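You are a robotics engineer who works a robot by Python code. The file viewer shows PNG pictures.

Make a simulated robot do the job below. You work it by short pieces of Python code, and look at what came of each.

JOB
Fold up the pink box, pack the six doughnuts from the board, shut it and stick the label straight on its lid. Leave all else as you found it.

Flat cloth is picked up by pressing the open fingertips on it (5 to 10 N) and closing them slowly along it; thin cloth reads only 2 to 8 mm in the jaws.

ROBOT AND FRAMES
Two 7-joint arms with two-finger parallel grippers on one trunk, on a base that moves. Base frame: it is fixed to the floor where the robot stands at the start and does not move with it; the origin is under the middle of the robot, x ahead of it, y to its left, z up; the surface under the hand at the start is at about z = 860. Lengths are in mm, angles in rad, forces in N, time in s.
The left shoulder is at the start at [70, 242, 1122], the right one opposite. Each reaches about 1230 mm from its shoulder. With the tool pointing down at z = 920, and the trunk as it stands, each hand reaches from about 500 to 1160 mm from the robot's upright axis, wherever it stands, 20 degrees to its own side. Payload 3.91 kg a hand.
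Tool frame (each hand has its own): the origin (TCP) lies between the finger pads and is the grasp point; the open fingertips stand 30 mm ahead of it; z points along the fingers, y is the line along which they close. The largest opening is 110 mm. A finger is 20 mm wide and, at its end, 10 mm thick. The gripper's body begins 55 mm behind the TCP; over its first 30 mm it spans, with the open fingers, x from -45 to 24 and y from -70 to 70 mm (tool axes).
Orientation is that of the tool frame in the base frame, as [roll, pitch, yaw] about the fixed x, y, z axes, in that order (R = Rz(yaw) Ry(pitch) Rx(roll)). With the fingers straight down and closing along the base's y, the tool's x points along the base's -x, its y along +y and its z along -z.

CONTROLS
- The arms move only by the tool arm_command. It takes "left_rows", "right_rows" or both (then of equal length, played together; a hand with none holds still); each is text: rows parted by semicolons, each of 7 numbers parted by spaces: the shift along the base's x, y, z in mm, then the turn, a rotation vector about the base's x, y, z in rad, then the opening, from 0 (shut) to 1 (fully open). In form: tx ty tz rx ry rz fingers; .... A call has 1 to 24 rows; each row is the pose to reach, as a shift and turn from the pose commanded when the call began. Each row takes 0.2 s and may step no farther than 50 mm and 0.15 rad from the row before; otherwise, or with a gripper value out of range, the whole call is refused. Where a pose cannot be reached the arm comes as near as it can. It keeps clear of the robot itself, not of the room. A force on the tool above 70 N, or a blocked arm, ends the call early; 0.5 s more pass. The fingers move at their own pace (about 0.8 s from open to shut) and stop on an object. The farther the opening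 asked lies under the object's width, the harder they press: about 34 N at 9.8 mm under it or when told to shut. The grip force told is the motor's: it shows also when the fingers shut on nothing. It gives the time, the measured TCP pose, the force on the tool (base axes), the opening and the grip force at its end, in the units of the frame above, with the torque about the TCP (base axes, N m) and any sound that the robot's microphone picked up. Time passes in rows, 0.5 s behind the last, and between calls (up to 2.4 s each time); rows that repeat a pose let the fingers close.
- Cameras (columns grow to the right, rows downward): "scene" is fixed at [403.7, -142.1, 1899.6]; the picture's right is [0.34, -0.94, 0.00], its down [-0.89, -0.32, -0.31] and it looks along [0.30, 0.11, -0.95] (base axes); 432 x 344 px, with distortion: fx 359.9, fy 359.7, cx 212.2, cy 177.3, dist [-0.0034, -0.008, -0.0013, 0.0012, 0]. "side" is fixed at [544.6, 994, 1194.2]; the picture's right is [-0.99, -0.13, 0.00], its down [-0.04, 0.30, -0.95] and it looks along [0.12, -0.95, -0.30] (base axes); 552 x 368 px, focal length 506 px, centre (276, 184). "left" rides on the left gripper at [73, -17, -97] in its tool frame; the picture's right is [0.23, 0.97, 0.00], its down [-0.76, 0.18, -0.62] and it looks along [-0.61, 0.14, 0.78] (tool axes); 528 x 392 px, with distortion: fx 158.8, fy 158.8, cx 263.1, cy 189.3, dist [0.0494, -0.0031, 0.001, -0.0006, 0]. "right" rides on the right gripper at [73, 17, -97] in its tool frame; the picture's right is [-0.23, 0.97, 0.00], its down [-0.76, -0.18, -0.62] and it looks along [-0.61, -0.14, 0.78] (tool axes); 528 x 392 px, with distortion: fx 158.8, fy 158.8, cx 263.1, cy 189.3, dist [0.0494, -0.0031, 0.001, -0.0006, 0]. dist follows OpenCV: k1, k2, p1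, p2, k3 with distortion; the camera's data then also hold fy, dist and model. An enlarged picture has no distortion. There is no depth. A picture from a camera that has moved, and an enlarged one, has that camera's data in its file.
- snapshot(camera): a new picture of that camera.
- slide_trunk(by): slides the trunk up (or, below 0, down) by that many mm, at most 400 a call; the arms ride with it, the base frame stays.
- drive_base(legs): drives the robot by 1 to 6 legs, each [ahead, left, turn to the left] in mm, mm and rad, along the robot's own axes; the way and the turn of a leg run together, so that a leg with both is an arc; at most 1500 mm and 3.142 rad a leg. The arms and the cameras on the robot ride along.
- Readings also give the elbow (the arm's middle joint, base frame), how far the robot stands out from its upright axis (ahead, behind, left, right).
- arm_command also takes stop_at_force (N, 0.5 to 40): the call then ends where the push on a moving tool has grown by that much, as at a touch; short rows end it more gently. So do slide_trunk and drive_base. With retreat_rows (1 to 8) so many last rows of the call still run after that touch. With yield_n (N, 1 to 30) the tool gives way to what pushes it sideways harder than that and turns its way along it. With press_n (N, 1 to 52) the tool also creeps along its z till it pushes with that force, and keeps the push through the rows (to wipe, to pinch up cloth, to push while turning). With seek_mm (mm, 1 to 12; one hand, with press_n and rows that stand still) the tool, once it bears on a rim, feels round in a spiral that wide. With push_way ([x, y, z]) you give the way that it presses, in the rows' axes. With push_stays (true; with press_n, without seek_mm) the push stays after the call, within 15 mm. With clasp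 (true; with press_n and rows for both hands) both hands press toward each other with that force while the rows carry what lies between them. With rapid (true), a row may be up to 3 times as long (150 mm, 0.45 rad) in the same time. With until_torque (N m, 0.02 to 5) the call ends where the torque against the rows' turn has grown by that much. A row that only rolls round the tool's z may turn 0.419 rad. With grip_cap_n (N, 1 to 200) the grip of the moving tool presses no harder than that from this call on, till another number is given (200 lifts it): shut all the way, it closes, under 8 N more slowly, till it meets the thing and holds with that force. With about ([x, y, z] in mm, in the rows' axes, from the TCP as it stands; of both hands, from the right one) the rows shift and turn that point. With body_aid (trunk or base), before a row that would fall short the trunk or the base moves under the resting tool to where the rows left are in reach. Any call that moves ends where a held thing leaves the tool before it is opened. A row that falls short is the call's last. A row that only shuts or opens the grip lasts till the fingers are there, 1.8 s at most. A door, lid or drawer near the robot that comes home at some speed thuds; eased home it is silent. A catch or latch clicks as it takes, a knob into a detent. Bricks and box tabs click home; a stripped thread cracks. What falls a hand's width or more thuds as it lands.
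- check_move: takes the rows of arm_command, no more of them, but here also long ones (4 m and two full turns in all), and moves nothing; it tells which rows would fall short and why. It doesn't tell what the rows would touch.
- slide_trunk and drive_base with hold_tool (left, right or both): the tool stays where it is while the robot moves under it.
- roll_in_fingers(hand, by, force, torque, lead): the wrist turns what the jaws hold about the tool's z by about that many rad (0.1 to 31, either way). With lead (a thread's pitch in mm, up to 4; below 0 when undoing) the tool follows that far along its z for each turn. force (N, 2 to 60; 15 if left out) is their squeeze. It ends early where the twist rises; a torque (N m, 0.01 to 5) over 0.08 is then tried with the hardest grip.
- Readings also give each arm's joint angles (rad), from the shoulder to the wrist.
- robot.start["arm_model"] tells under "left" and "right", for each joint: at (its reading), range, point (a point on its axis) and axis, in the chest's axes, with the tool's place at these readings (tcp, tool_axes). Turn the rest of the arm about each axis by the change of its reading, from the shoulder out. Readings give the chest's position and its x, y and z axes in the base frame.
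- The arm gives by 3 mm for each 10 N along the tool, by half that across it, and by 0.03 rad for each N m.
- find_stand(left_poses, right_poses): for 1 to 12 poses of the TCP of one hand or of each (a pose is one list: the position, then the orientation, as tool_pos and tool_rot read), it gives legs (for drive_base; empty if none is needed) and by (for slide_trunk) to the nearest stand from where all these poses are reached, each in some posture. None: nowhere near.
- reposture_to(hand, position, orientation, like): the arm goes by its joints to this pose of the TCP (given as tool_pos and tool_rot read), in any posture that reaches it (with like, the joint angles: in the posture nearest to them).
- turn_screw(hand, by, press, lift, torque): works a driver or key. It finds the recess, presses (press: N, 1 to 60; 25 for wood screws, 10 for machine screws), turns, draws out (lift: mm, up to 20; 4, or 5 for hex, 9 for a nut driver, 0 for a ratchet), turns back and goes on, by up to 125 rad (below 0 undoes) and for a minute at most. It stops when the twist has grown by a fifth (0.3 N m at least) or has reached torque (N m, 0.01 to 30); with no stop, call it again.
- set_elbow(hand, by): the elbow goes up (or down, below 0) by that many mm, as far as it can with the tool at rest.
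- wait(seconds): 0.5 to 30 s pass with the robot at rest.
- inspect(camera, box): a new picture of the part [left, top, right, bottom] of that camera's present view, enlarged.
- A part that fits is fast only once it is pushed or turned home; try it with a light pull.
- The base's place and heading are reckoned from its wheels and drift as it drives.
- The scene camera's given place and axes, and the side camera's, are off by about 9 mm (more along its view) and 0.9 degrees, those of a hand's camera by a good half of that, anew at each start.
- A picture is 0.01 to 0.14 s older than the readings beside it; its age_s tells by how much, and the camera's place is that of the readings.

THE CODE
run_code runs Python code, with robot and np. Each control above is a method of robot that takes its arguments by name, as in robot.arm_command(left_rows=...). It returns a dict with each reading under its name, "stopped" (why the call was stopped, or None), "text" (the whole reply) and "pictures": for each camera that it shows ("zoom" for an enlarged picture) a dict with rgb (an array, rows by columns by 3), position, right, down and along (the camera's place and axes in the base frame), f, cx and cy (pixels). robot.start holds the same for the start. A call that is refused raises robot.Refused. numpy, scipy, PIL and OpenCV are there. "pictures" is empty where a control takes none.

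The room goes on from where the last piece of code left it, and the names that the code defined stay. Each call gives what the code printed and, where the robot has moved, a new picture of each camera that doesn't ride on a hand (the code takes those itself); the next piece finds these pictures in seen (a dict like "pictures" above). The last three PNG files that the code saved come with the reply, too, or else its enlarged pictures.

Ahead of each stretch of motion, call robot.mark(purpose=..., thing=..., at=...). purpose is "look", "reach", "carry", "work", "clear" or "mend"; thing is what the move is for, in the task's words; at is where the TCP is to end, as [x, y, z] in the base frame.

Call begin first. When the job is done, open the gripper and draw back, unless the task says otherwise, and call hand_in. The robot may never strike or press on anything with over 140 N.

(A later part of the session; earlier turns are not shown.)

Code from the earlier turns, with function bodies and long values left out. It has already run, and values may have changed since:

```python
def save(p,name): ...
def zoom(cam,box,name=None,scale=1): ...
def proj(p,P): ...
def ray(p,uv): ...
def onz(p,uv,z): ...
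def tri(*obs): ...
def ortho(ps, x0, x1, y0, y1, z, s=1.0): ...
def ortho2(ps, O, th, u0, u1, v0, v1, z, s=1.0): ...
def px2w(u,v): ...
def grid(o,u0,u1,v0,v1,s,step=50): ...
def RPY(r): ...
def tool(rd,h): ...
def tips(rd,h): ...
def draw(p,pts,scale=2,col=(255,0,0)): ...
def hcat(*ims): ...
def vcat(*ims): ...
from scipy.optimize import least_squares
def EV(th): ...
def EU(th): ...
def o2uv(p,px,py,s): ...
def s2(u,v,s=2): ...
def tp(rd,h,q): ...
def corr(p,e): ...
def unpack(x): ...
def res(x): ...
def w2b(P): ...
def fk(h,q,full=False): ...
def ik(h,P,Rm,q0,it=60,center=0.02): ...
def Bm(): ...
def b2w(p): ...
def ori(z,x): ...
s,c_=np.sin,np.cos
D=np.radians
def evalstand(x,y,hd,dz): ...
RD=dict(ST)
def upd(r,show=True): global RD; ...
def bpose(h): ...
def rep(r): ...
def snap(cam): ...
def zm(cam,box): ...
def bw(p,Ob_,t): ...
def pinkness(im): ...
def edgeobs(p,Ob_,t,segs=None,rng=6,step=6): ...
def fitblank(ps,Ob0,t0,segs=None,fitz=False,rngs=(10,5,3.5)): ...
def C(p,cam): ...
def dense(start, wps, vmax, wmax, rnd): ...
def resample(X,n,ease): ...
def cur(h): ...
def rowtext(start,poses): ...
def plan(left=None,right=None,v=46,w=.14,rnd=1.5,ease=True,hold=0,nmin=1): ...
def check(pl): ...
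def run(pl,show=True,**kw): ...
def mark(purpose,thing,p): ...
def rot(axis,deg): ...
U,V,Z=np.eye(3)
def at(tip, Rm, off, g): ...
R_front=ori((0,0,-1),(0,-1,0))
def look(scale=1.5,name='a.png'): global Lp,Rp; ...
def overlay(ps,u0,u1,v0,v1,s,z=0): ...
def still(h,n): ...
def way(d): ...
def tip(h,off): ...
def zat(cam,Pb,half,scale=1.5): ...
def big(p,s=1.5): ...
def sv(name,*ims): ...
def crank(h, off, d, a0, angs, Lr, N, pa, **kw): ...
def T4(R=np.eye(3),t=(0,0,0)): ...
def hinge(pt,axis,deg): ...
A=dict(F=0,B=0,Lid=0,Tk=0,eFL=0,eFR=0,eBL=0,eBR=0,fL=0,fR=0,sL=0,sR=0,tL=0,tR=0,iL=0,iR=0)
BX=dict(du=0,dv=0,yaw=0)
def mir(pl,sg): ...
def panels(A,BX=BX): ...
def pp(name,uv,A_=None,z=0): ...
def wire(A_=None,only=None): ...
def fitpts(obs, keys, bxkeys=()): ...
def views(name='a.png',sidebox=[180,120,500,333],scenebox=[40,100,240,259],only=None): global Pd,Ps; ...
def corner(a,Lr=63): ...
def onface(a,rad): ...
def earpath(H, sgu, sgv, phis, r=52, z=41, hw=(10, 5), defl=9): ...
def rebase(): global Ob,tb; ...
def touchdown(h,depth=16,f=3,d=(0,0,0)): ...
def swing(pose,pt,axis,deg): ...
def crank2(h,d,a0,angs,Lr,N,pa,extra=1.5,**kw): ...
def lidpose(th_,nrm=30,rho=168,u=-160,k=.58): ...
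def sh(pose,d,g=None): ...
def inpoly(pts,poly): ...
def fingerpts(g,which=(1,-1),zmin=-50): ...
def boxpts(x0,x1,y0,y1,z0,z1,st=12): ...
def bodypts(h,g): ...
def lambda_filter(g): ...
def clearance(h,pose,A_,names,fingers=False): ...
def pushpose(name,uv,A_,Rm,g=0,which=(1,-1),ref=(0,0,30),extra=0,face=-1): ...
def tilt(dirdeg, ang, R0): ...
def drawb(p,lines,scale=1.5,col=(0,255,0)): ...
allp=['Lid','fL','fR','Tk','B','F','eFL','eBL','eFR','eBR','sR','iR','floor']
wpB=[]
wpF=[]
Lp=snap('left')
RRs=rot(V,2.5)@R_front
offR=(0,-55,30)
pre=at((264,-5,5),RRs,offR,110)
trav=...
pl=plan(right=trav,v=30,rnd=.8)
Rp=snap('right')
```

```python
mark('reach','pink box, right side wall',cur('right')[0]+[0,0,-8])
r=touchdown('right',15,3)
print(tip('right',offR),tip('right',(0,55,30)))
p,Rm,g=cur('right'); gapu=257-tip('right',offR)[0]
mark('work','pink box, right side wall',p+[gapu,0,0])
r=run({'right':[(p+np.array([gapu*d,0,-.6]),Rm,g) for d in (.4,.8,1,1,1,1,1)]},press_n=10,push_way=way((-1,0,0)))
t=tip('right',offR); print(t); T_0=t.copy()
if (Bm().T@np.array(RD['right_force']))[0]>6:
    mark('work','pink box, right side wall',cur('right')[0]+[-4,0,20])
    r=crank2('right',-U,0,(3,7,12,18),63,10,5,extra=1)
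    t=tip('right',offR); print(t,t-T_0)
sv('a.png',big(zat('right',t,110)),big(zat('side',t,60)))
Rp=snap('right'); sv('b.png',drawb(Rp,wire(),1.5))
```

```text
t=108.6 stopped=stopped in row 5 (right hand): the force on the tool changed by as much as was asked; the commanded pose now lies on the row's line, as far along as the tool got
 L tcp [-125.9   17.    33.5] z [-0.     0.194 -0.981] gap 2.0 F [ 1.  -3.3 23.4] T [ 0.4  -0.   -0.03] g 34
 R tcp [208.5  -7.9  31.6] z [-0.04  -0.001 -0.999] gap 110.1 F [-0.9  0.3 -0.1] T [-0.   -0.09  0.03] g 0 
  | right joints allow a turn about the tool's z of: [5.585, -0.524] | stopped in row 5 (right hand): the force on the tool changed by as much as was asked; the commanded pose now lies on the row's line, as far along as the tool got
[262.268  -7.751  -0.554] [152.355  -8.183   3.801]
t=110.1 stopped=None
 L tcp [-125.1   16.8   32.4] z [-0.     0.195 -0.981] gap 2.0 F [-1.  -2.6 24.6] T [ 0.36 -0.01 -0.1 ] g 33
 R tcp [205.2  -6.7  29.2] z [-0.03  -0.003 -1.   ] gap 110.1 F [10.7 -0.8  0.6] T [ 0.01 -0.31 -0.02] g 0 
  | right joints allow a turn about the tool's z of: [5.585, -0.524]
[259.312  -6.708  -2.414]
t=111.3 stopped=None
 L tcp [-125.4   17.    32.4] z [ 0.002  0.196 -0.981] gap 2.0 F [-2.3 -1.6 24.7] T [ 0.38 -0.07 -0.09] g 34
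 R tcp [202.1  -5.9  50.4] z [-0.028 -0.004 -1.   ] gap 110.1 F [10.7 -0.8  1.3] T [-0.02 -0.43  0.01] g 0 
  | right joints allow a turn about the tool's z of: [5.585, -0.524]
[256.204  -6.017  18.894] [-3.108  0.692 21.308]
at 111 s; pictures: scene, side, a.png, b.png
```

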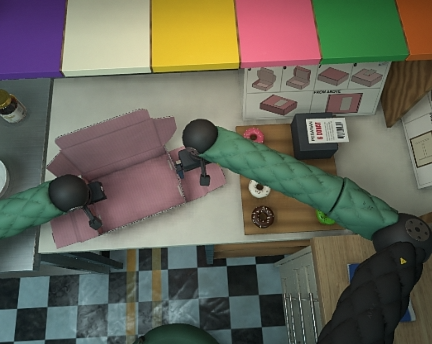

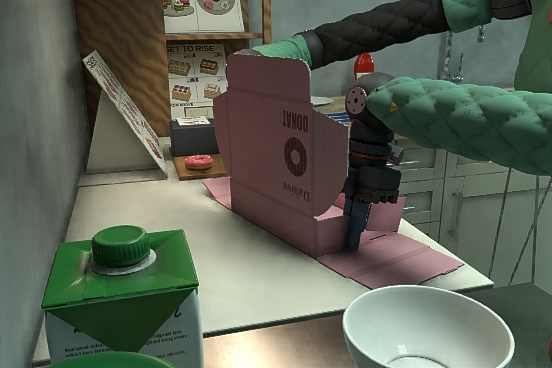

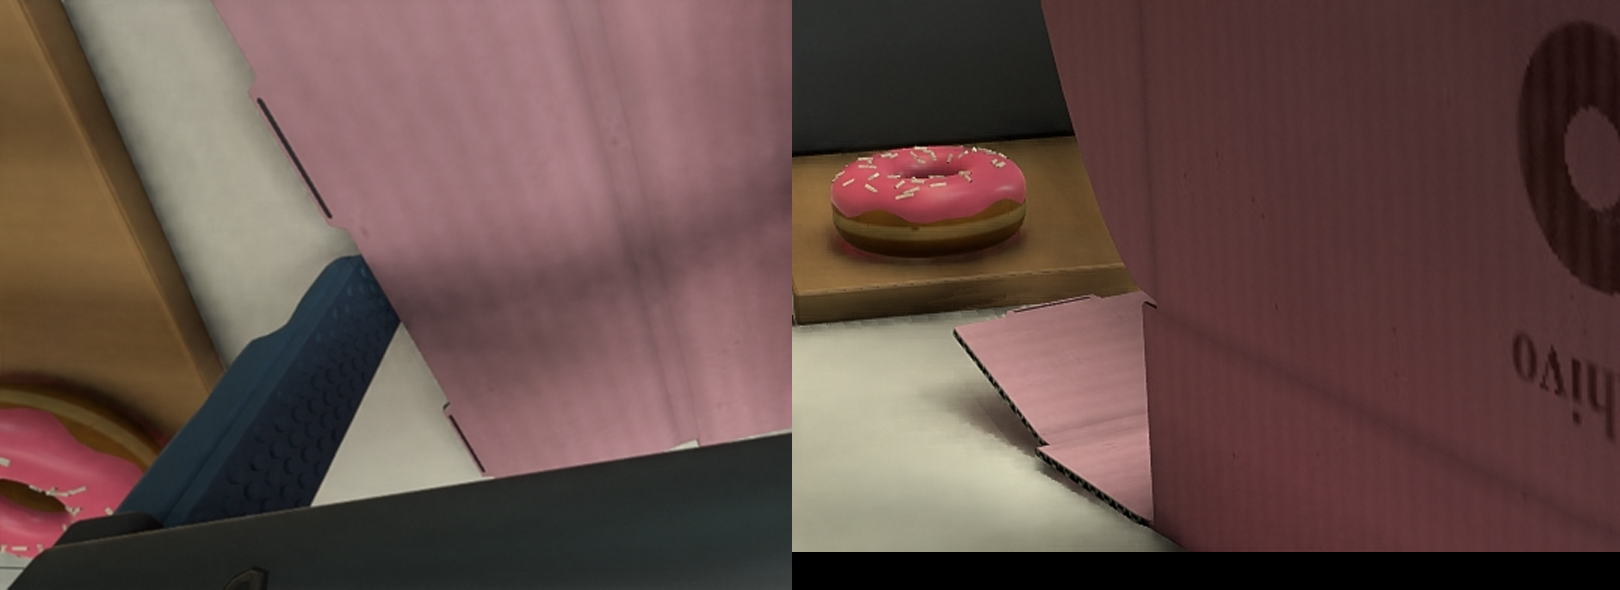

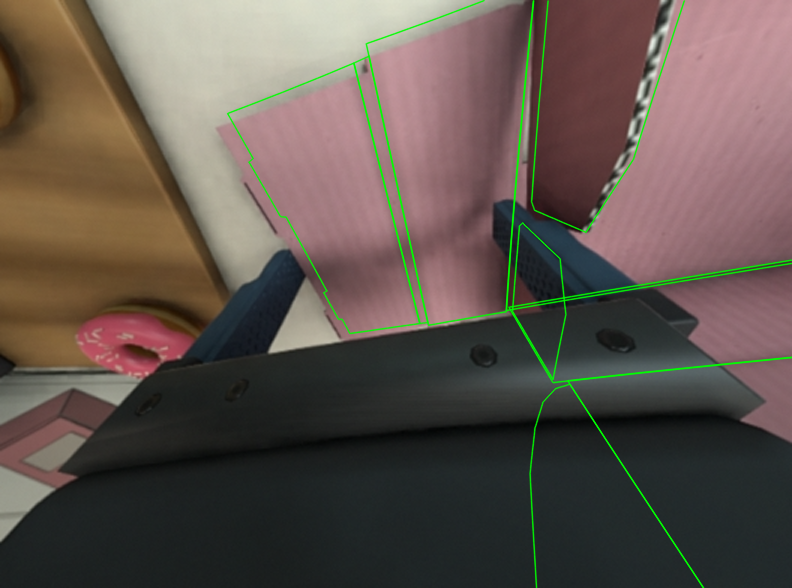

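```python
mark('work','pink box, right side wall',cur('right')[0]+[-17,0,26])
r=crank2('right',-U,19,(24,30,36,42,48),63,8,22,extra=1)
t=tip('right',offR); print(t,t-T_0)
Rp=snap('right'); sv('c.png',drawb(Rp,wire(),1.5),big(zat('side',t,60)))
Rt30=rot(V,30)@R_front
p,Rm,g=cur('right')
wp=[(p+[18,0,4],rot(V,5)@R_front,100),((262,-3,84),rot(V,15)@R_front,40),at((272,-2,45),rot(V,25)@R_front,(0,0,30),0),at((274,-2,16),Rt30,(0,0,30),0)]
pl=plan(right=wp,v=26,rnd=.8); check(pl)
mark('reach','pink box, right side wall',pl['right'][-1][0])
r=run(pl)
print(tip('right',(0,0,30)))
A.update(sR=0,tR=13,iR=13)
Rp=snap('right'); sv('a.png',drawb(Rp,wire(),1.5),drawb(zat('side',t,60),wire(),1.5))
```

```text
t=112.7 stopped=None
 L tcp [-125.6   17.    32.4] z [-0.     0.196 -0.981] gap 2.0 F [-2.1 -1.6 24.8] T [ 0.41 -0.   -0.13] g 34
 R tcp [187.5  -7.   78.4] z [-0.028 -0.003 -1.   ] gap 110.1 F [ 6.6 -1.   1.9] T [-0.03 -0.36 -0.06] g 0 
  | right joints allow a turn about the tool's z of: [5.585, -0.524]
[241.606  -6.939  46.894] [-17.707  -0.23   49.308]
7 rows: every row is in reach
t=114.6 stopped=None
 L tcp [-125.6   17.    32.4] z [ 0.     0.192 -0.981] gap 2.0 F [-2.4 -1.6 24.7] T [ 0.48 -0.01 -0.05] g 34
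 R tcp [287.1  -2.   41.5] z [-0.512  0.002 -0.859] gap 0.0 F [ 0.   0.8 -0.8] T [-0.01 -0.01 -0.02] g 26 
  | right joints allow a turn about the tool's z of: [5.76, -0.175]
[271.755  -1.89   15.732]
at 115 s; pictures: scene, side, c.png, a.png
```

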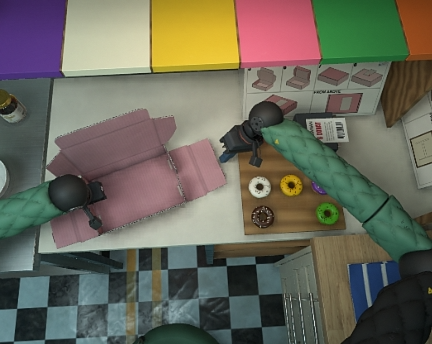

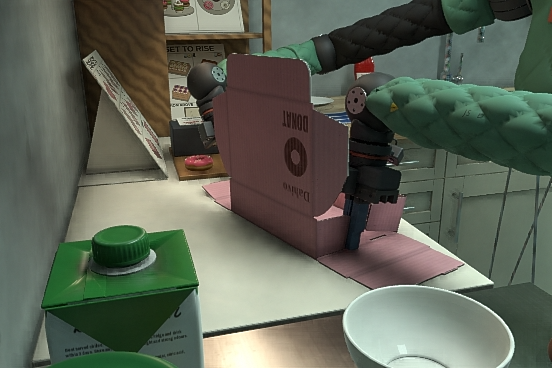

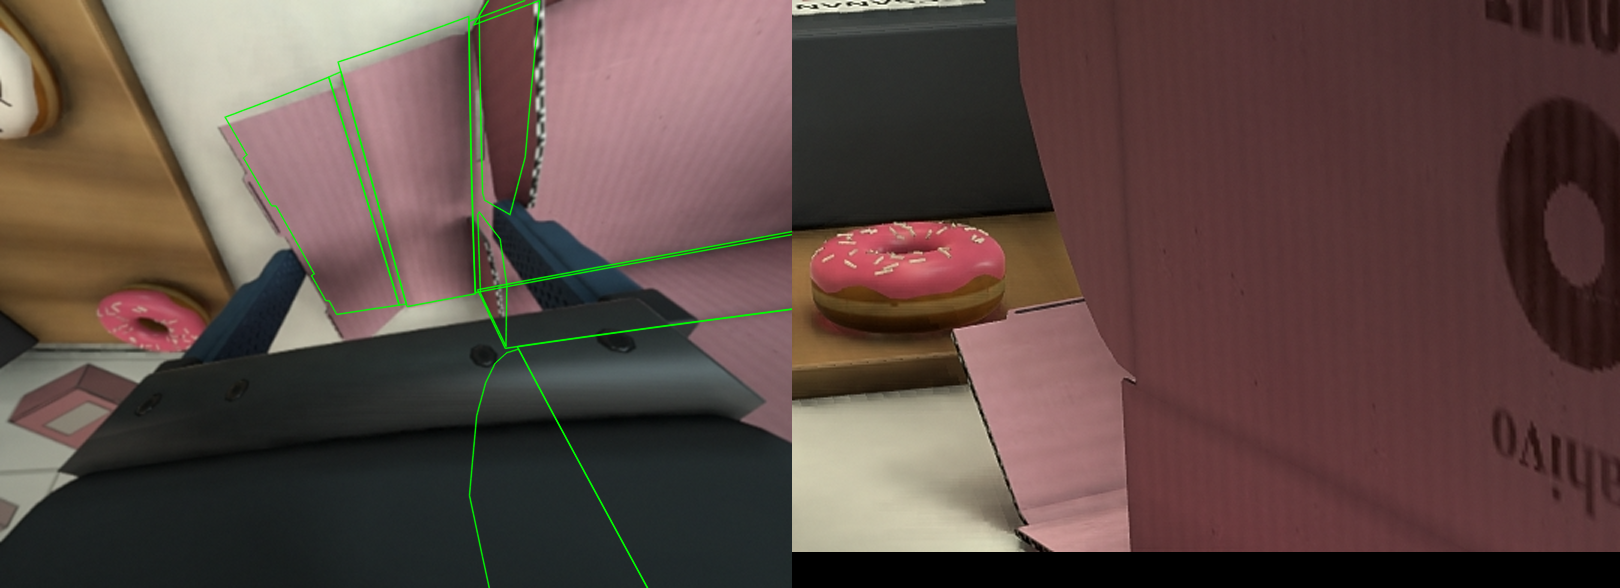

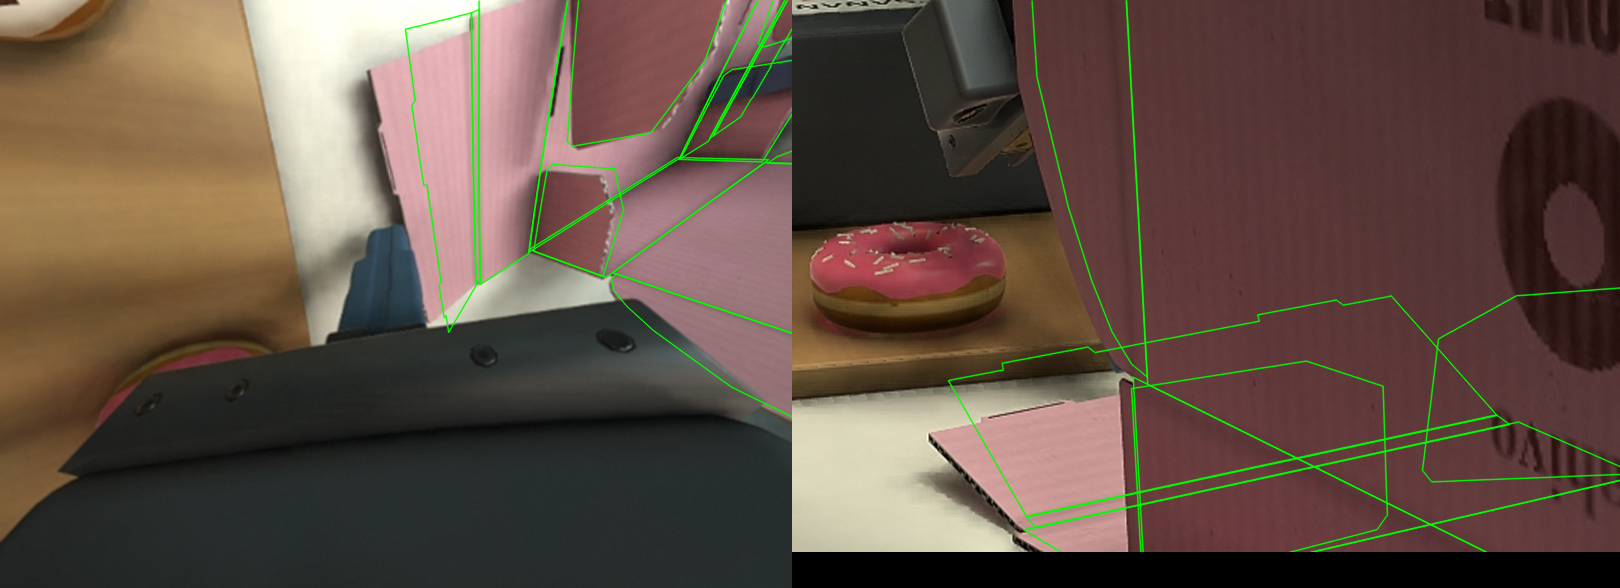

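```python
Pq=zat('side',t,60)
def fitside(obs,side,keys=('s','b'),bxkeys=()):
    def rs(x):
        for k,v in zip(keys,x):
            if k=='s': A['s'+side]=v
            elif k=='b': A['t'+side]=A['i'+side]=v/2
            else: A[k]=v
        for k,v in zip(bxkeys,x[len(keys):]): BX[k]=v
        return np.concatenate([proj(p,b2w(pp(n,uv)))[0]-s2(*px,sc_) for p,px,sc_,n,uv in obs])
    x0=[A['s'+side] if k=='s' else A['t'+side]+A['i'+side] if k=='b' else A[k] for k in keys]+[BX[k] for k in bxkeys]
    so=least_squares(rs,x0); print(dict(zip(list(keys)+list(bxkeys),np.round(so.x,1))),np.round(rs(so.x),1))
Tn=[zm('scene',[u,v,u+72,v+57]) for u in(36,100,164) for v in(125,170,205)]
Ps=zm('scene',[150,125,250,205]); Ps2=zm('scene',[36,180,136,260])
sv('a.png',drawb(Ps,wire(),1.8),drawb(Ps2,wire(),1.8))
sv('b.png',big(Ps,1.8),big(Ps2,1.8))
```

```text
at 115 s; pictures: a.png, b.png
```

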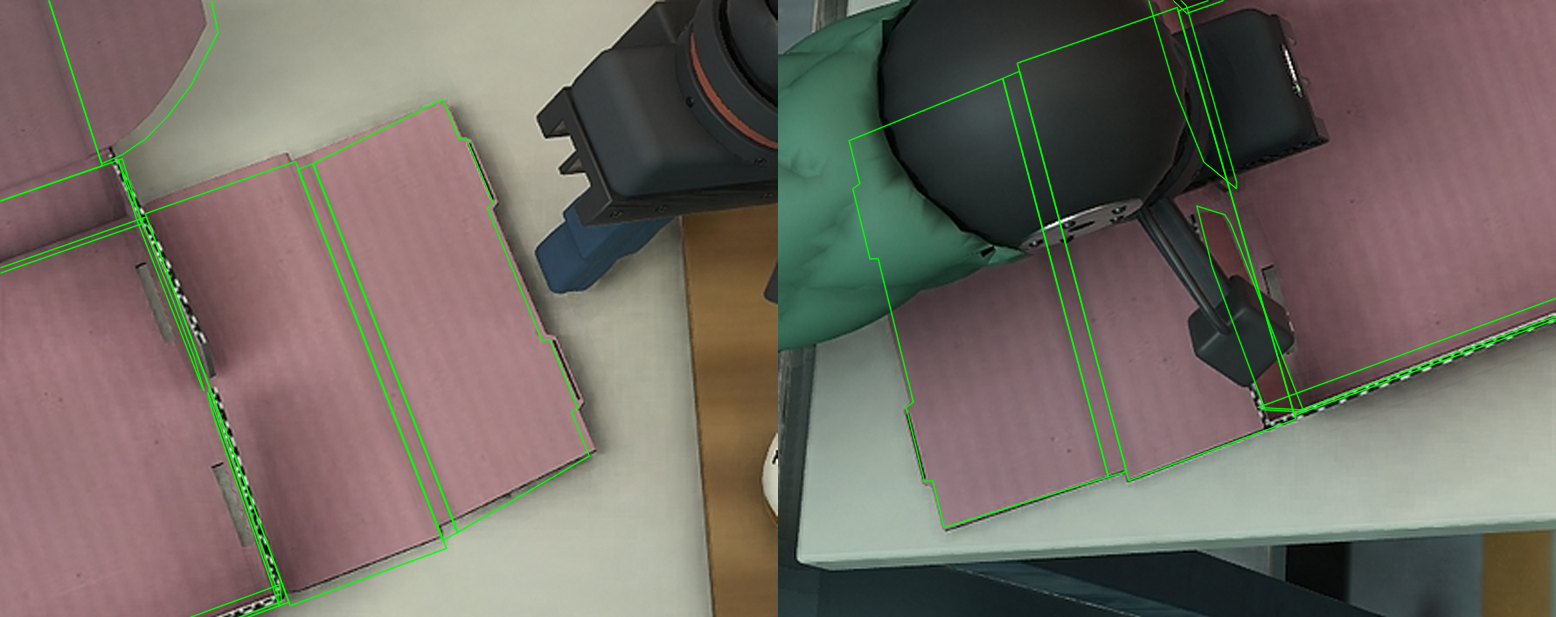

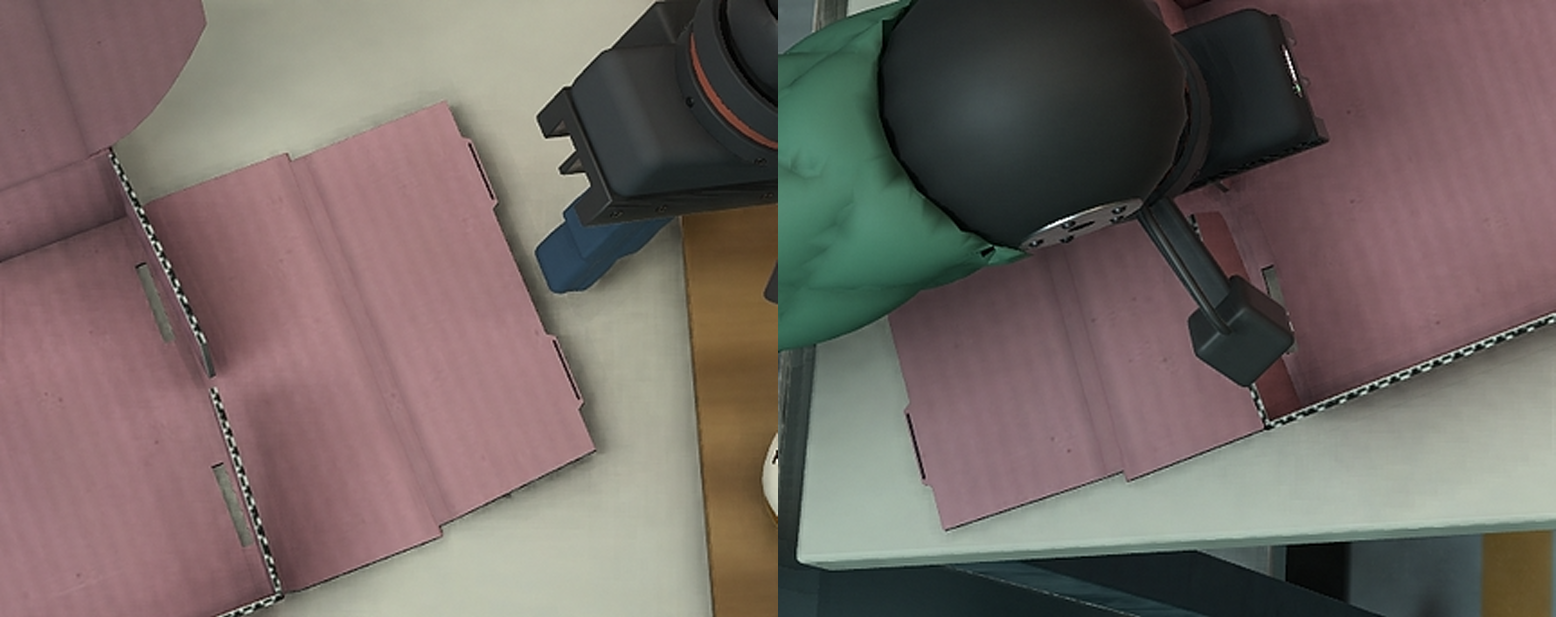

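```python
fitside([(Ps,(289,154),1.8,'sR',(191.3,85.5)),(Ps,(441,537),1.8,'sR',(191.3,-85.5)),(Ps,(446,101),1.8,'iR',(258.6,78.1)),(Ps,(596,451),1.8,'iR',(258.6,-78.1)),
(Ps2,(946-778,529),1.8,'iL',(-258.6,-78.1)),(Ps2,(1129-778,482),1.8,'sL',(-191.3,-85.5)),(Pq,(929-792,434),1.5,'iR',(258.6,78.1)),(Rp,(370,70),1.5,'iR',(258.6,-78.1)),
(Ps,(279,594),1.8,'F',(125.5,-147)),(Ps2,(1270-778,425),1.8,'F',(-125.5,-147))],'R',('b','F'),('du','dv','yaw'))
rebase()
def AS(side,al,be): return dict(A,**{'s'+side:al,'t'+side:be/2,'i'+side:be/2})
def wallpose(side,al,be,Rm,g=0,dep=11,v=0,zoff=1.0):
    # the inner finger (toward the box) pushes the inner wall
    sg=1 if side=='R' else -1; A_=AS(side,al,be); y=sg*(g/2+10)
    M=panels(A_,BX)['i'+side][0]; dirw=sg*M[:3,0]
    Ce=(M@np.array([sg*258.6,v,-3,1]))[:3]+[0,0,zoff]
    if dirw@(sg*Rm[:,1])<0:   # edge rests on the finger's back
        return at(Ce,Rm,(0,y,30-dep),g)
    Cf=(M@np.array([sg*(258.6-dep-1),v,-3,1]))[:3]+[0,0,zoff]
    return at(Cf,Rm,(0,y-sg*1.0,29),g)
wp=[]
for al,be,tl in((0,13,10),(1,22,10),(4,32,9),(10,39,8),(22,40,6),(36,38,4),(50,36,2),(64,34,0),(78,33,0),(89,35,0),(89.5,48,0),(89.5,60,0)):
    q=wallpose('R',al,be,rot(V,tl)@R_front,dep=10 if al<5 else 12); wp.append(q)
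    print(al,be,np.round(q[0]+q[1]@[0,0,30],1),clearance('right',q,AS('R',al,be),allp,True))
wp=[sh(wp[0],(5,0,1))]+wp
pl=plan(right=wp,v=16,rnd=.5); check(pl)
```

```text
{'b': np.float64(9.7), 'F': np.float64(74.3), 'du': np.float64(-0.8), 'dv': np.float64(2.1), 'yaw': np.float64(0.8)} [-1.4 -0.8  0.9 -0.3  0.6  0.3  0.3 -0.5 -0.3  0.7  0.4 -0.6 -0.4  0.7  1.  -1.1  2.9 -0.4 -2.5  0.2]
0 13 [265.5   0.    0.8] {'iR': 0}
1 22 [262.3   0.   12.7] {'iR': 0}
4 32 [255.7   0.   29.2] {'iR': 1}
10 39 [245.3   0.   45.3] {'iR': 0}
22 40 [230.1   0.   67.5] {'iR': 0}
36 38 [210.3   0.   87.4] {'iR': 0}
50 36 [186.5   0.  102.2] {'iR': 0}
64 34 [160.7   0.  109.4] {'iR': 0}
78 33 [134.    0.  112.1] {'iR': 0}
89 35 [110.8   0.  108.5] {'iR': 0}
89.5 48 [100.8   0.  101.2] {'iR': 0}
89.5 60 [94.   0.  93.1] {'iR': 0}
20 rows: every row is in reach
at 115 s; pictures: scene, side
```

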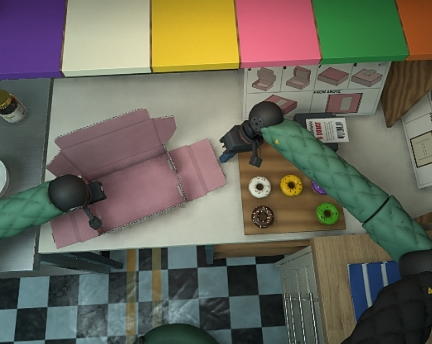

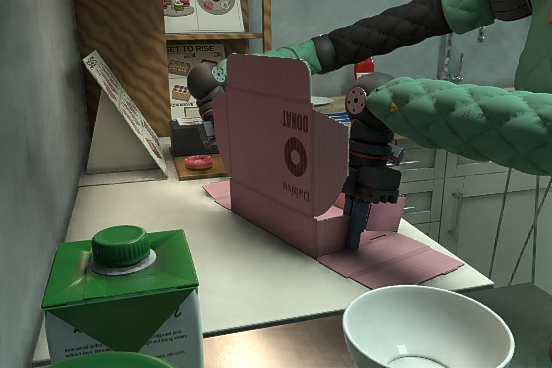

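```python
Rt3=rot(V,3)@R_front
mark('reach','pink box, right side wall',(272,0,30))
r=run(plan(right=[at((273,0,10),rot(V,12)@R_front,(0,0,30),0),at((272,0,3),Rt3,(0,0,30),0)],v=15,w=.13,rnd=.5))
print(tip('right',(0,0,30)))
r=touchdown('right',9,2.5)
p,Rm,g=cur('right'); gapu=257.3-tip('right',(0,10,18))[0]; print(tip('right',(0,10,30)),gapu)
mark('work','pink box, right side wall',p+[-18,0,33])
r=run({'right':[(p+np.array([gapu*d,0,0]),Rm,g) for d in (.5,1,1,1,1)]},press_n=6,push_way=way((-1,0,0)))
t=tip('right',(0,10,30)); print(t); T_0=t.copy()
Rp=snap('right'); sv('c.png',drawb(Rp,wire(),1.5),big(zat('side',t,60)))
r=crank2('right',-U,10,(14,20,27,34,41),64,7,15,extra=1)
t=tip('right',(0,10,30)); print(t,t-T_0)
A.update(AS('R',0,41))
Rp=snap('right'); sv('a.png',drawb(Rp,wire(),1.5),drawb(zat('side',t,60),wire(),1.5))
```

```text
t=116.7 stopped=None
 L tcp [-124.6   16.7   32.4] z [ 0.002  0.192 -0.981] gap 2.0 F [-1.9 -2.9 24.2] T [ 0.34 -0.02 -0.05] g 34
 R tcp [273.    0.9  31.3] z [-0.051  0.002 -0.999] gap 0.0 F [ 0.4  0.2 -0.2] T [0.01 0.   0.02] g 26 
  | right joints allow a turn about the tool's z of: [5.76, -0.349]
[271.489   0.987   1.338]
t=117.7 stopped=stopped in row 3 (right hand): the force on the tool changed by as much as was asked; the commanded pose now lies on the row's line, as far along as the tool got
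 L tcp [-124.6   16.7   32.4] z [ 0.002  0.192 -0.981] gap 2.0 F [-2.9 -1.8 25. ] T [ 0.39 -0.03  0.02] g 34
 R tcp [272.3   0.4  28.7] z [-0.052  0.002 -0.999] gap 0.0 F [-1.8  1.   2. ] T [ 0.03  0.02 -0.03] g 27 
  | right joints allow a turn about the tool's z of: [5.76, -0.349] | stopped in row 3 (right hand): the force on the tool changed by as much as was asked; the commanded pose now lies on the row's line, as far along as the tool got
[260.723   0.485  -0.744] -4.041764200484295
t=118.9 stopped=None
 L tcp [-124.6   16.7   32.4] z [ 0.002  0.192 -0.981] gap 2.0 F [-2.9 -2.  23.8] T [ 0.31 -0.03 -0.03] g 34
 R tcp [267.8   0.7  28.7] z [-0.05   0.002 -0.999] gap 0.0 F [5.1 0.6 1. ] T [ 0.02 -0.1   0.04] g 26 
  | right joints allow a turn about the tool's z of: [5.76, -0.349]
[256.374   0.812  -0.767]
t=120.4 stopped=None
 L tcp [-124.2   16.2   32.7] z [ 0.001  0.194 -0.981] gap 2.0 F [-3.3 -2.  23.7] T [ 0.35  0.03 -0.11] g 34
 R tcp [254.2   0.9  60. ] z [-0.048  0.    -0.999] gap 0.0 F [ 5.4 -0.9  1.5] T [-0.03 -0.08  0.08] g 26 
  | right joints allow a turn about the tool's z of: [5.76, -0.524]
[242.755   0.93   30.51 ] [-13.618   0.118  31.277]
at 120 s; pictures: scene, side, c.png, a.png
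```

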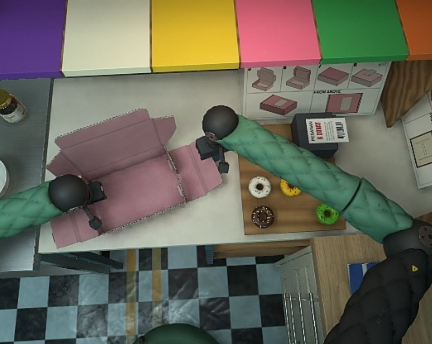

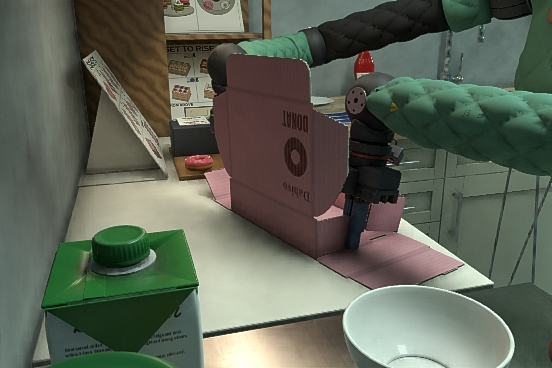

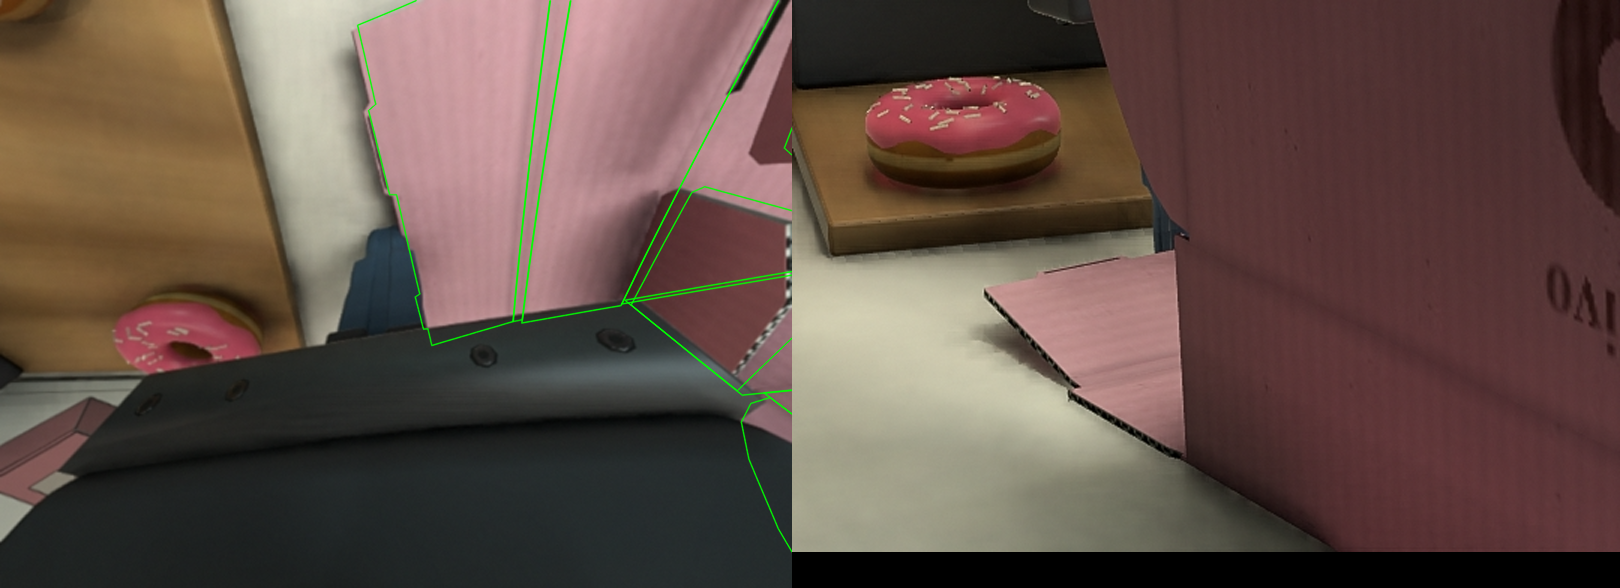

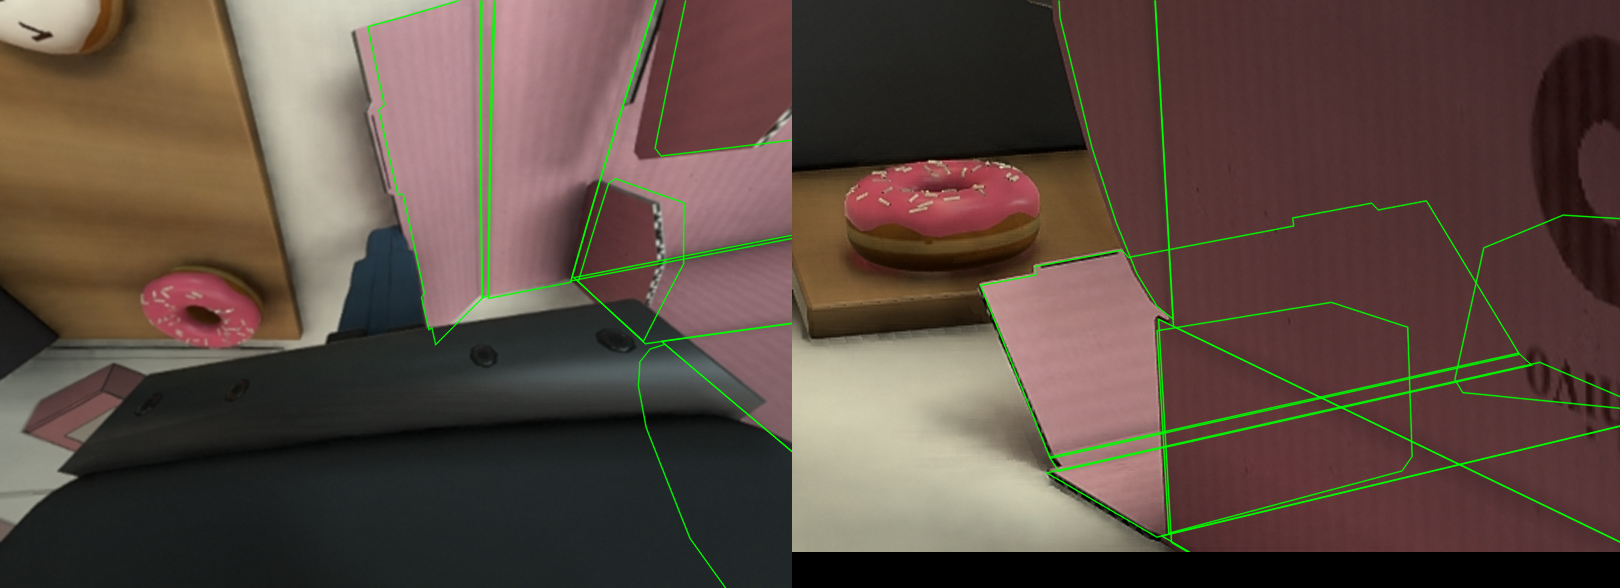

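```python
wp=[]
for al,be,tl in((3,46,3),(10,47,3),(22,46,2),(36,43,1),(50,39,0),(64,36,0),(76,34,0)):
    wp.append(wallpose('R',al,be,rot(V,tl)@R_front,dep=11 if al<5 else 13,v=0))
pl=plan(right=wp,v=16,rnd=.5)
mark('work','pink box, right side wall',pl['right'][-1][0])
r=run(pl)
print(tip('right',(0,0,30)))
A.update(AS('R',76,34))
Rp=snap('right'); Ps=zm('scene',[130,115,250,211]); sv('a.png',drawb(Rp,wire(),1.5),drawb(Ps,wire(),1.7))
sv('b.png',big(Rp),big(Ps,1.7))
```

```text
t=122.9 stopped=None
 L tcp [-124.2   16.2   32.7] z [ 0.001  0.194 -0.981] gap 2.0 F [-1.3 -1.4 24.7] T [ 0.3  -0.03 -0.07] g 34
 R tcp [136.    0.1 140.6] z [-0.005 -0.001 -1.   ] gap 0.0 F [ 1.2 -1.2  2.6] T [-0.04 -0.02  0.02] g 27 
  | right joints allow a turn about the tool's z of: [5.411, -0.698]
[135.888   0.035 110.6  ]
at 123 s; pictures: scene, side, a.png, b.png
```

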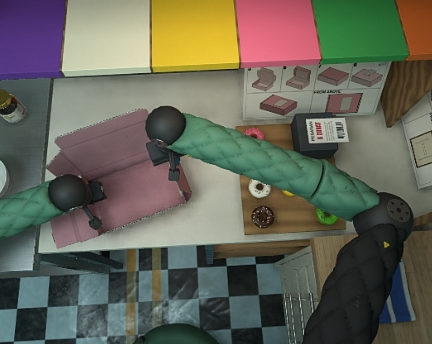

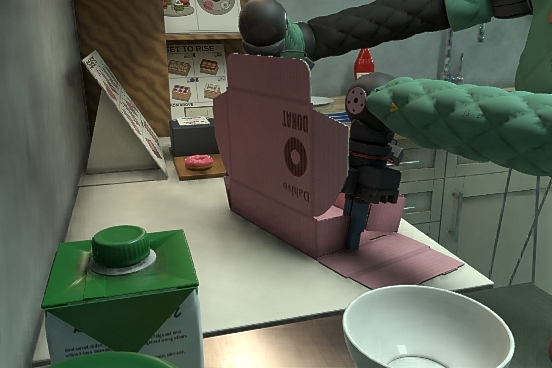

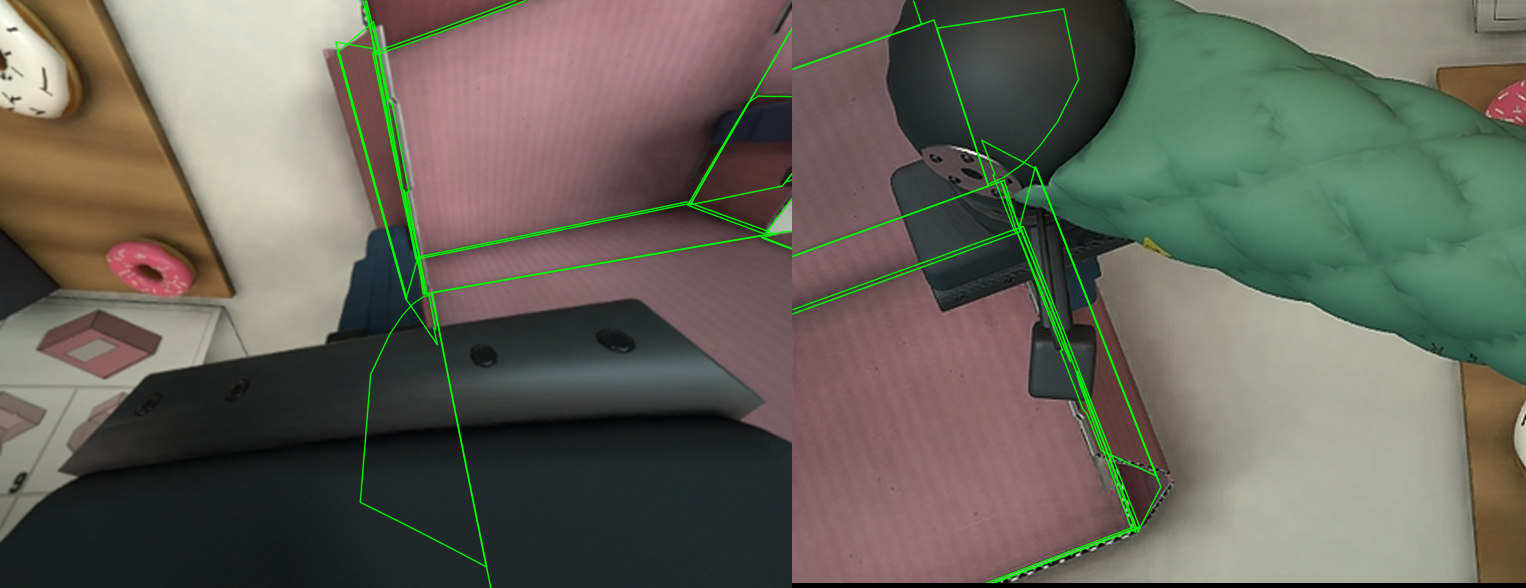

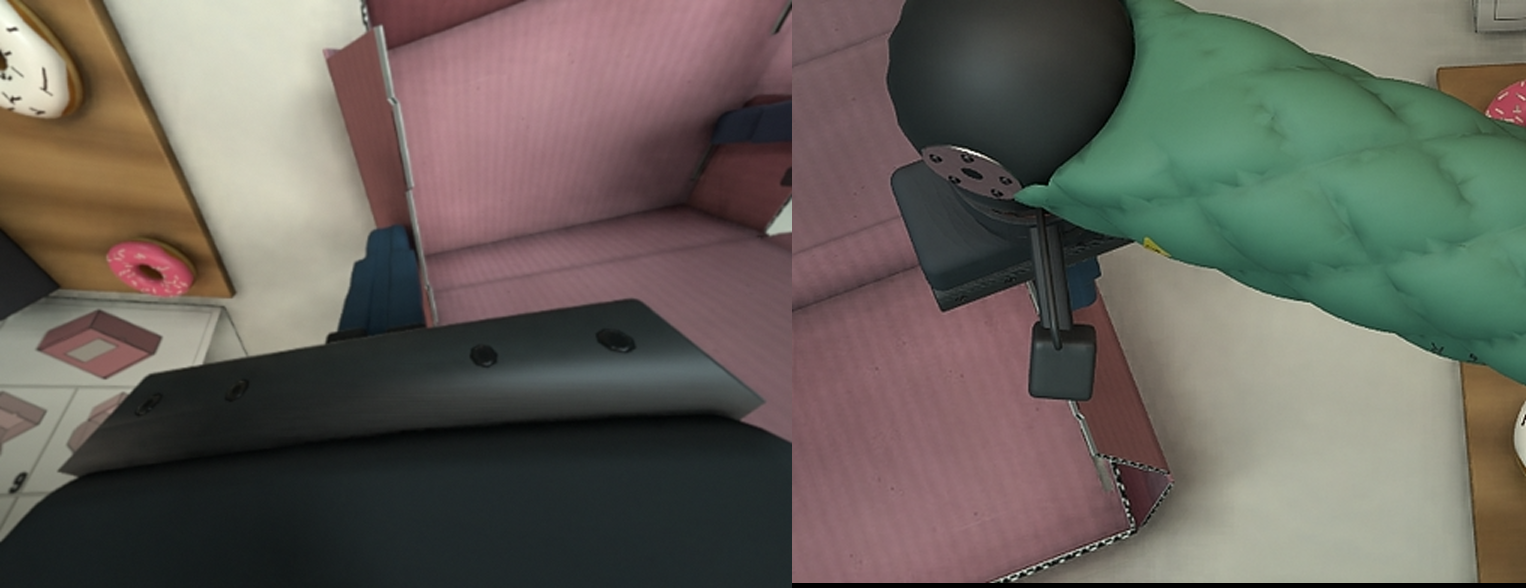

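```python
wp=[]
for al,be,g in((76,50,4),(83,52,16),(89,55,30),(90,63,46),(90,72,57),(90,80,57),(90,87,57)):
    q=wallpose('R',al,be,R_front,g=g,dep=8.5,v=0); wp.append(q); print(al,be,np.round(q[0]+q[1]@[0,g/2,30],1),np.round(q[0]+q[1]@[0,-g/2,30],1))
pl=plan(right=wp,v=9,rnd=.5,hold=1)
print(len(pl['right']),[round(q[2]) for q in pl['right']])
mark('work','pink box, right side wall',pl['right'][-1][0])
r=run(pl)
g=RD['right_finger_gap']; print(tip('right',(0,g/2,30)),tip('right',(0,-g/2,30)))
A.update(AS('R',90,87))
def sideview(h,box=[130,115,250,211]):
    global Hp,Ps
    Hp=snap(h); Ps=zm('scene',box); sv('a.png',drawb(Hp,wire(),1.5),drawb(Ps,wire(),1.7)); sv('b.png',big(Hp),big(Ps,1.7))
sideview('right')
```

```text
76 50 [122.2   0.  108.7] [126.2   0.  108.7]
83 52 [107.5   0.  104.9] [123.5   0.  104.9]
89 55 [94.7  0.  99. ] [124.7   0.   99. ]
90 63 [88.6  0.  92. ] [134.6   0.   92. ]
90 72 [84.9  0.  84.4] [141.9   0.   84.4]
90 80 [82.6  0.  77.3] [139.6   0.   77.3]
90 87 [81.4  0.  70.8] [138.4   0.   70.8]
10 [1, 4, 13, 25, 41, 53, 57, 57, 57, 57]
t=125.0 stopped=None
 L tcp [-124.2   16.2   32.7] z [ 0.004  0.194 -0.981] gap 2.0 F [-0.9 -2.5 25.5] T [ 0.41 -0.03 -0.06] g 34
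 R tcp [109.3   0.9 100.7] z [-0.001  0.001 -1.   ] gap 56.8 F [-0.6 -1.9  2.2] T [-0.06  0.15  0.05] g 0 
  | right joints allow a turn about the tool's z of: [5.411, -0.698]
[80.863  0.965 70.717] [137.663   0.992  70.683]
at 125 s; pictures: scene, side, a.png, b.png
```

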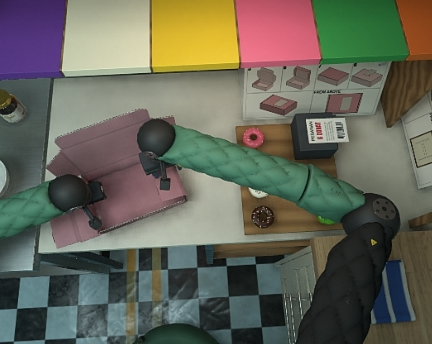

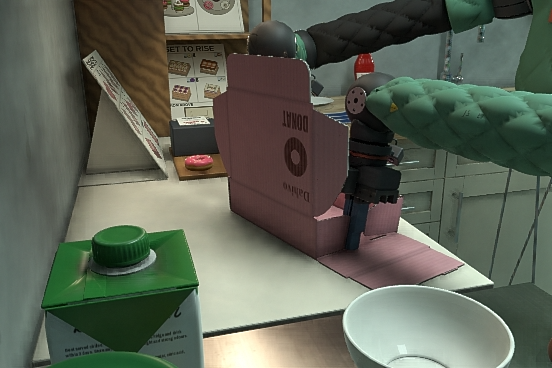

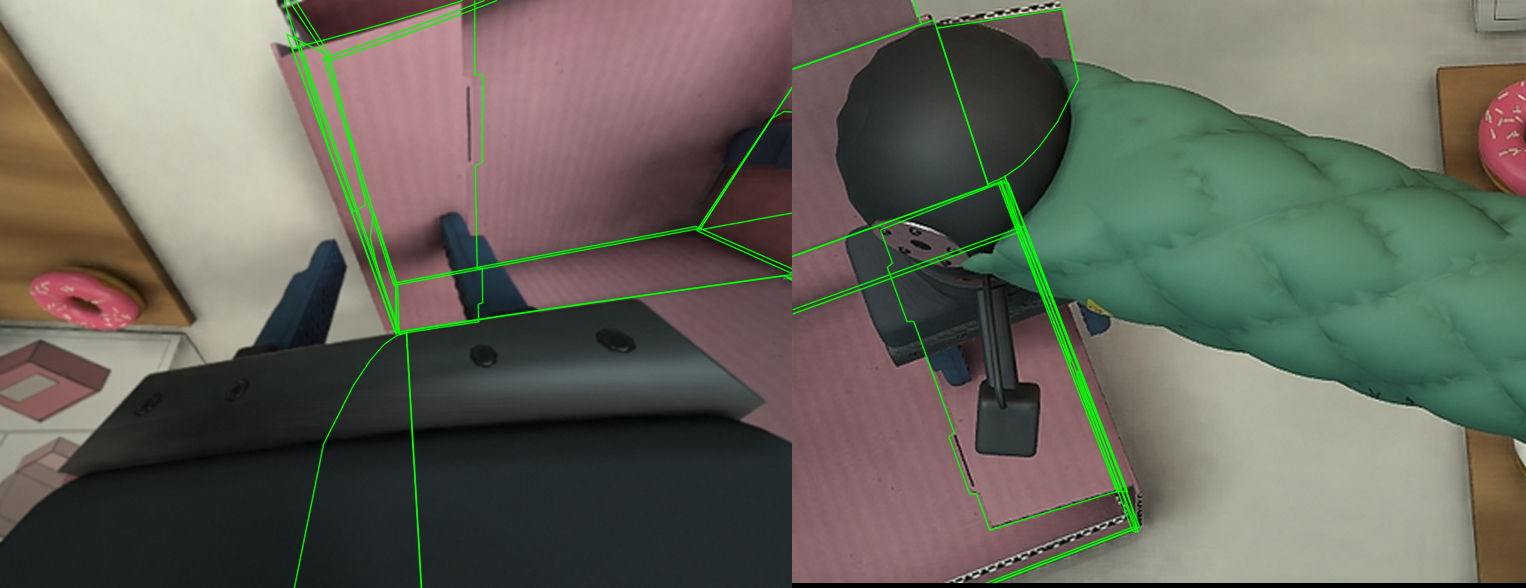

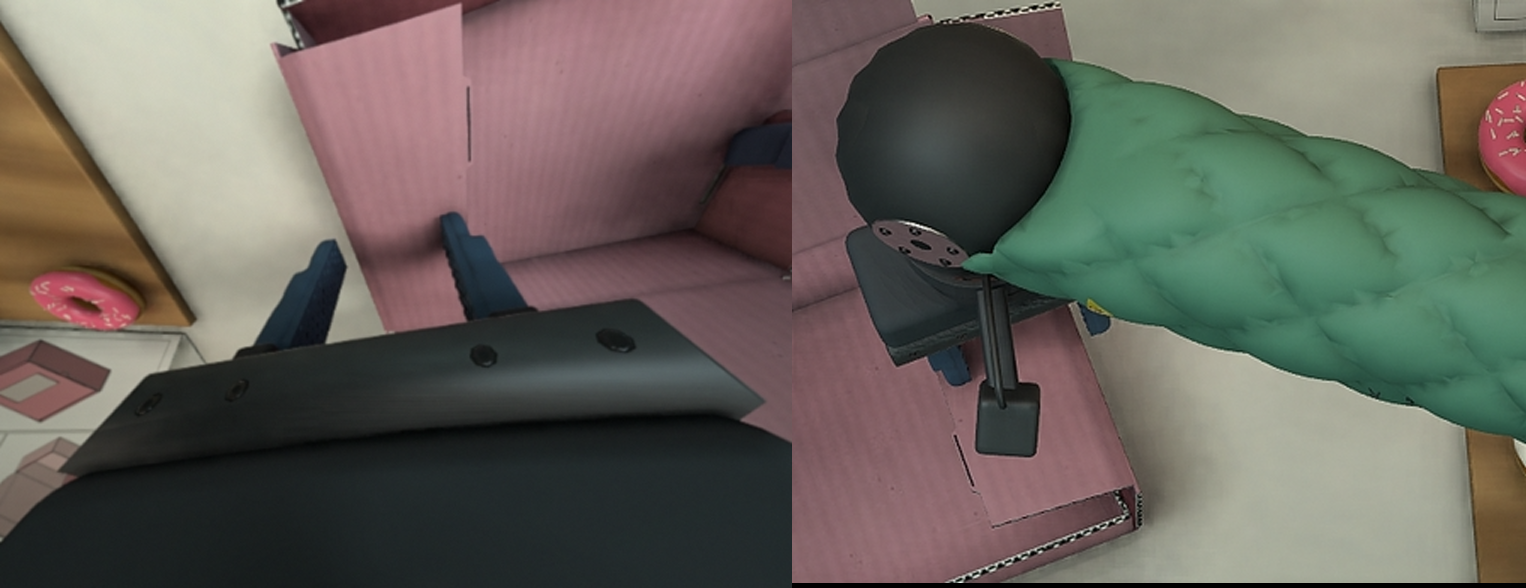

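```python
def rollpose(sg,ga,uo,r_=43,v=0,H2=(122,63.5)):
    a=D(ga); ui=H2[0]-r_*c_(a)-1.5*s(a); z=H2[1]-r_*s(a)+1.5*c_(a)+.5
    return (np.array([sg*(ui+uo)/2,v,z+30]),R_front,uo-ui)
wp=[rollpose(1,ga,uo) for ga,uo in((0,137.5),(10,136),(20,133.5),(32,131),(45,130),(58,130))]
print([(np.round(q[0]),round(q[2])) for q in wp])
pl=plan(right=wp,v=6,rnd=.5,hold=1)
print(len(pl['right']),[round(q[2]) for q in pl['right']])
mark('work','pink box, right side wall',pl['right'][-1][0])
r=run(pl)
g=RD['right_finger_gap']; print(tip('right',(0,g/2,30)),tip('right',(0,-g/2,30)))
A.update(AS('R',90,148),F=86)
sideview('right')
```

```text
[(array([108.,   0.,  96.]), 58), (array([108.,   0.,  88.]), 57), (array([107.,   0.,  81.]), 52), (array([108.,   0.,  72.]), 46), (array([110.,   0.,  65.]), 39), (array([114.,   0.,  58.]), 32)]
10 [58, 58, 56, 52, 48, 44, 39, 34, 32, 32]
t=127.2 stopped=None
 L tcp [-124.2   16.2   32.7] z [ 0.004  0.194 -0.981] gap 2.0 F [-1.1 -2.1 24.6] T [ 0.36 -0.02 -0.11] g 34
 R tcp [114.3   0.7  60.3] z [ 0.004  0.005 -1.   ] gap 32.2 F [0.3 0.2 5. ] T [ 0.01  0.04 -0.02] g 3 
  | right joints allow a turn about the tool's z of: [5.411, -0.698]
[98.329  0.917 30.243] [130.529   0.835  30.358]
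at 127 s; pictures: scene, side, a.png, b.png
```

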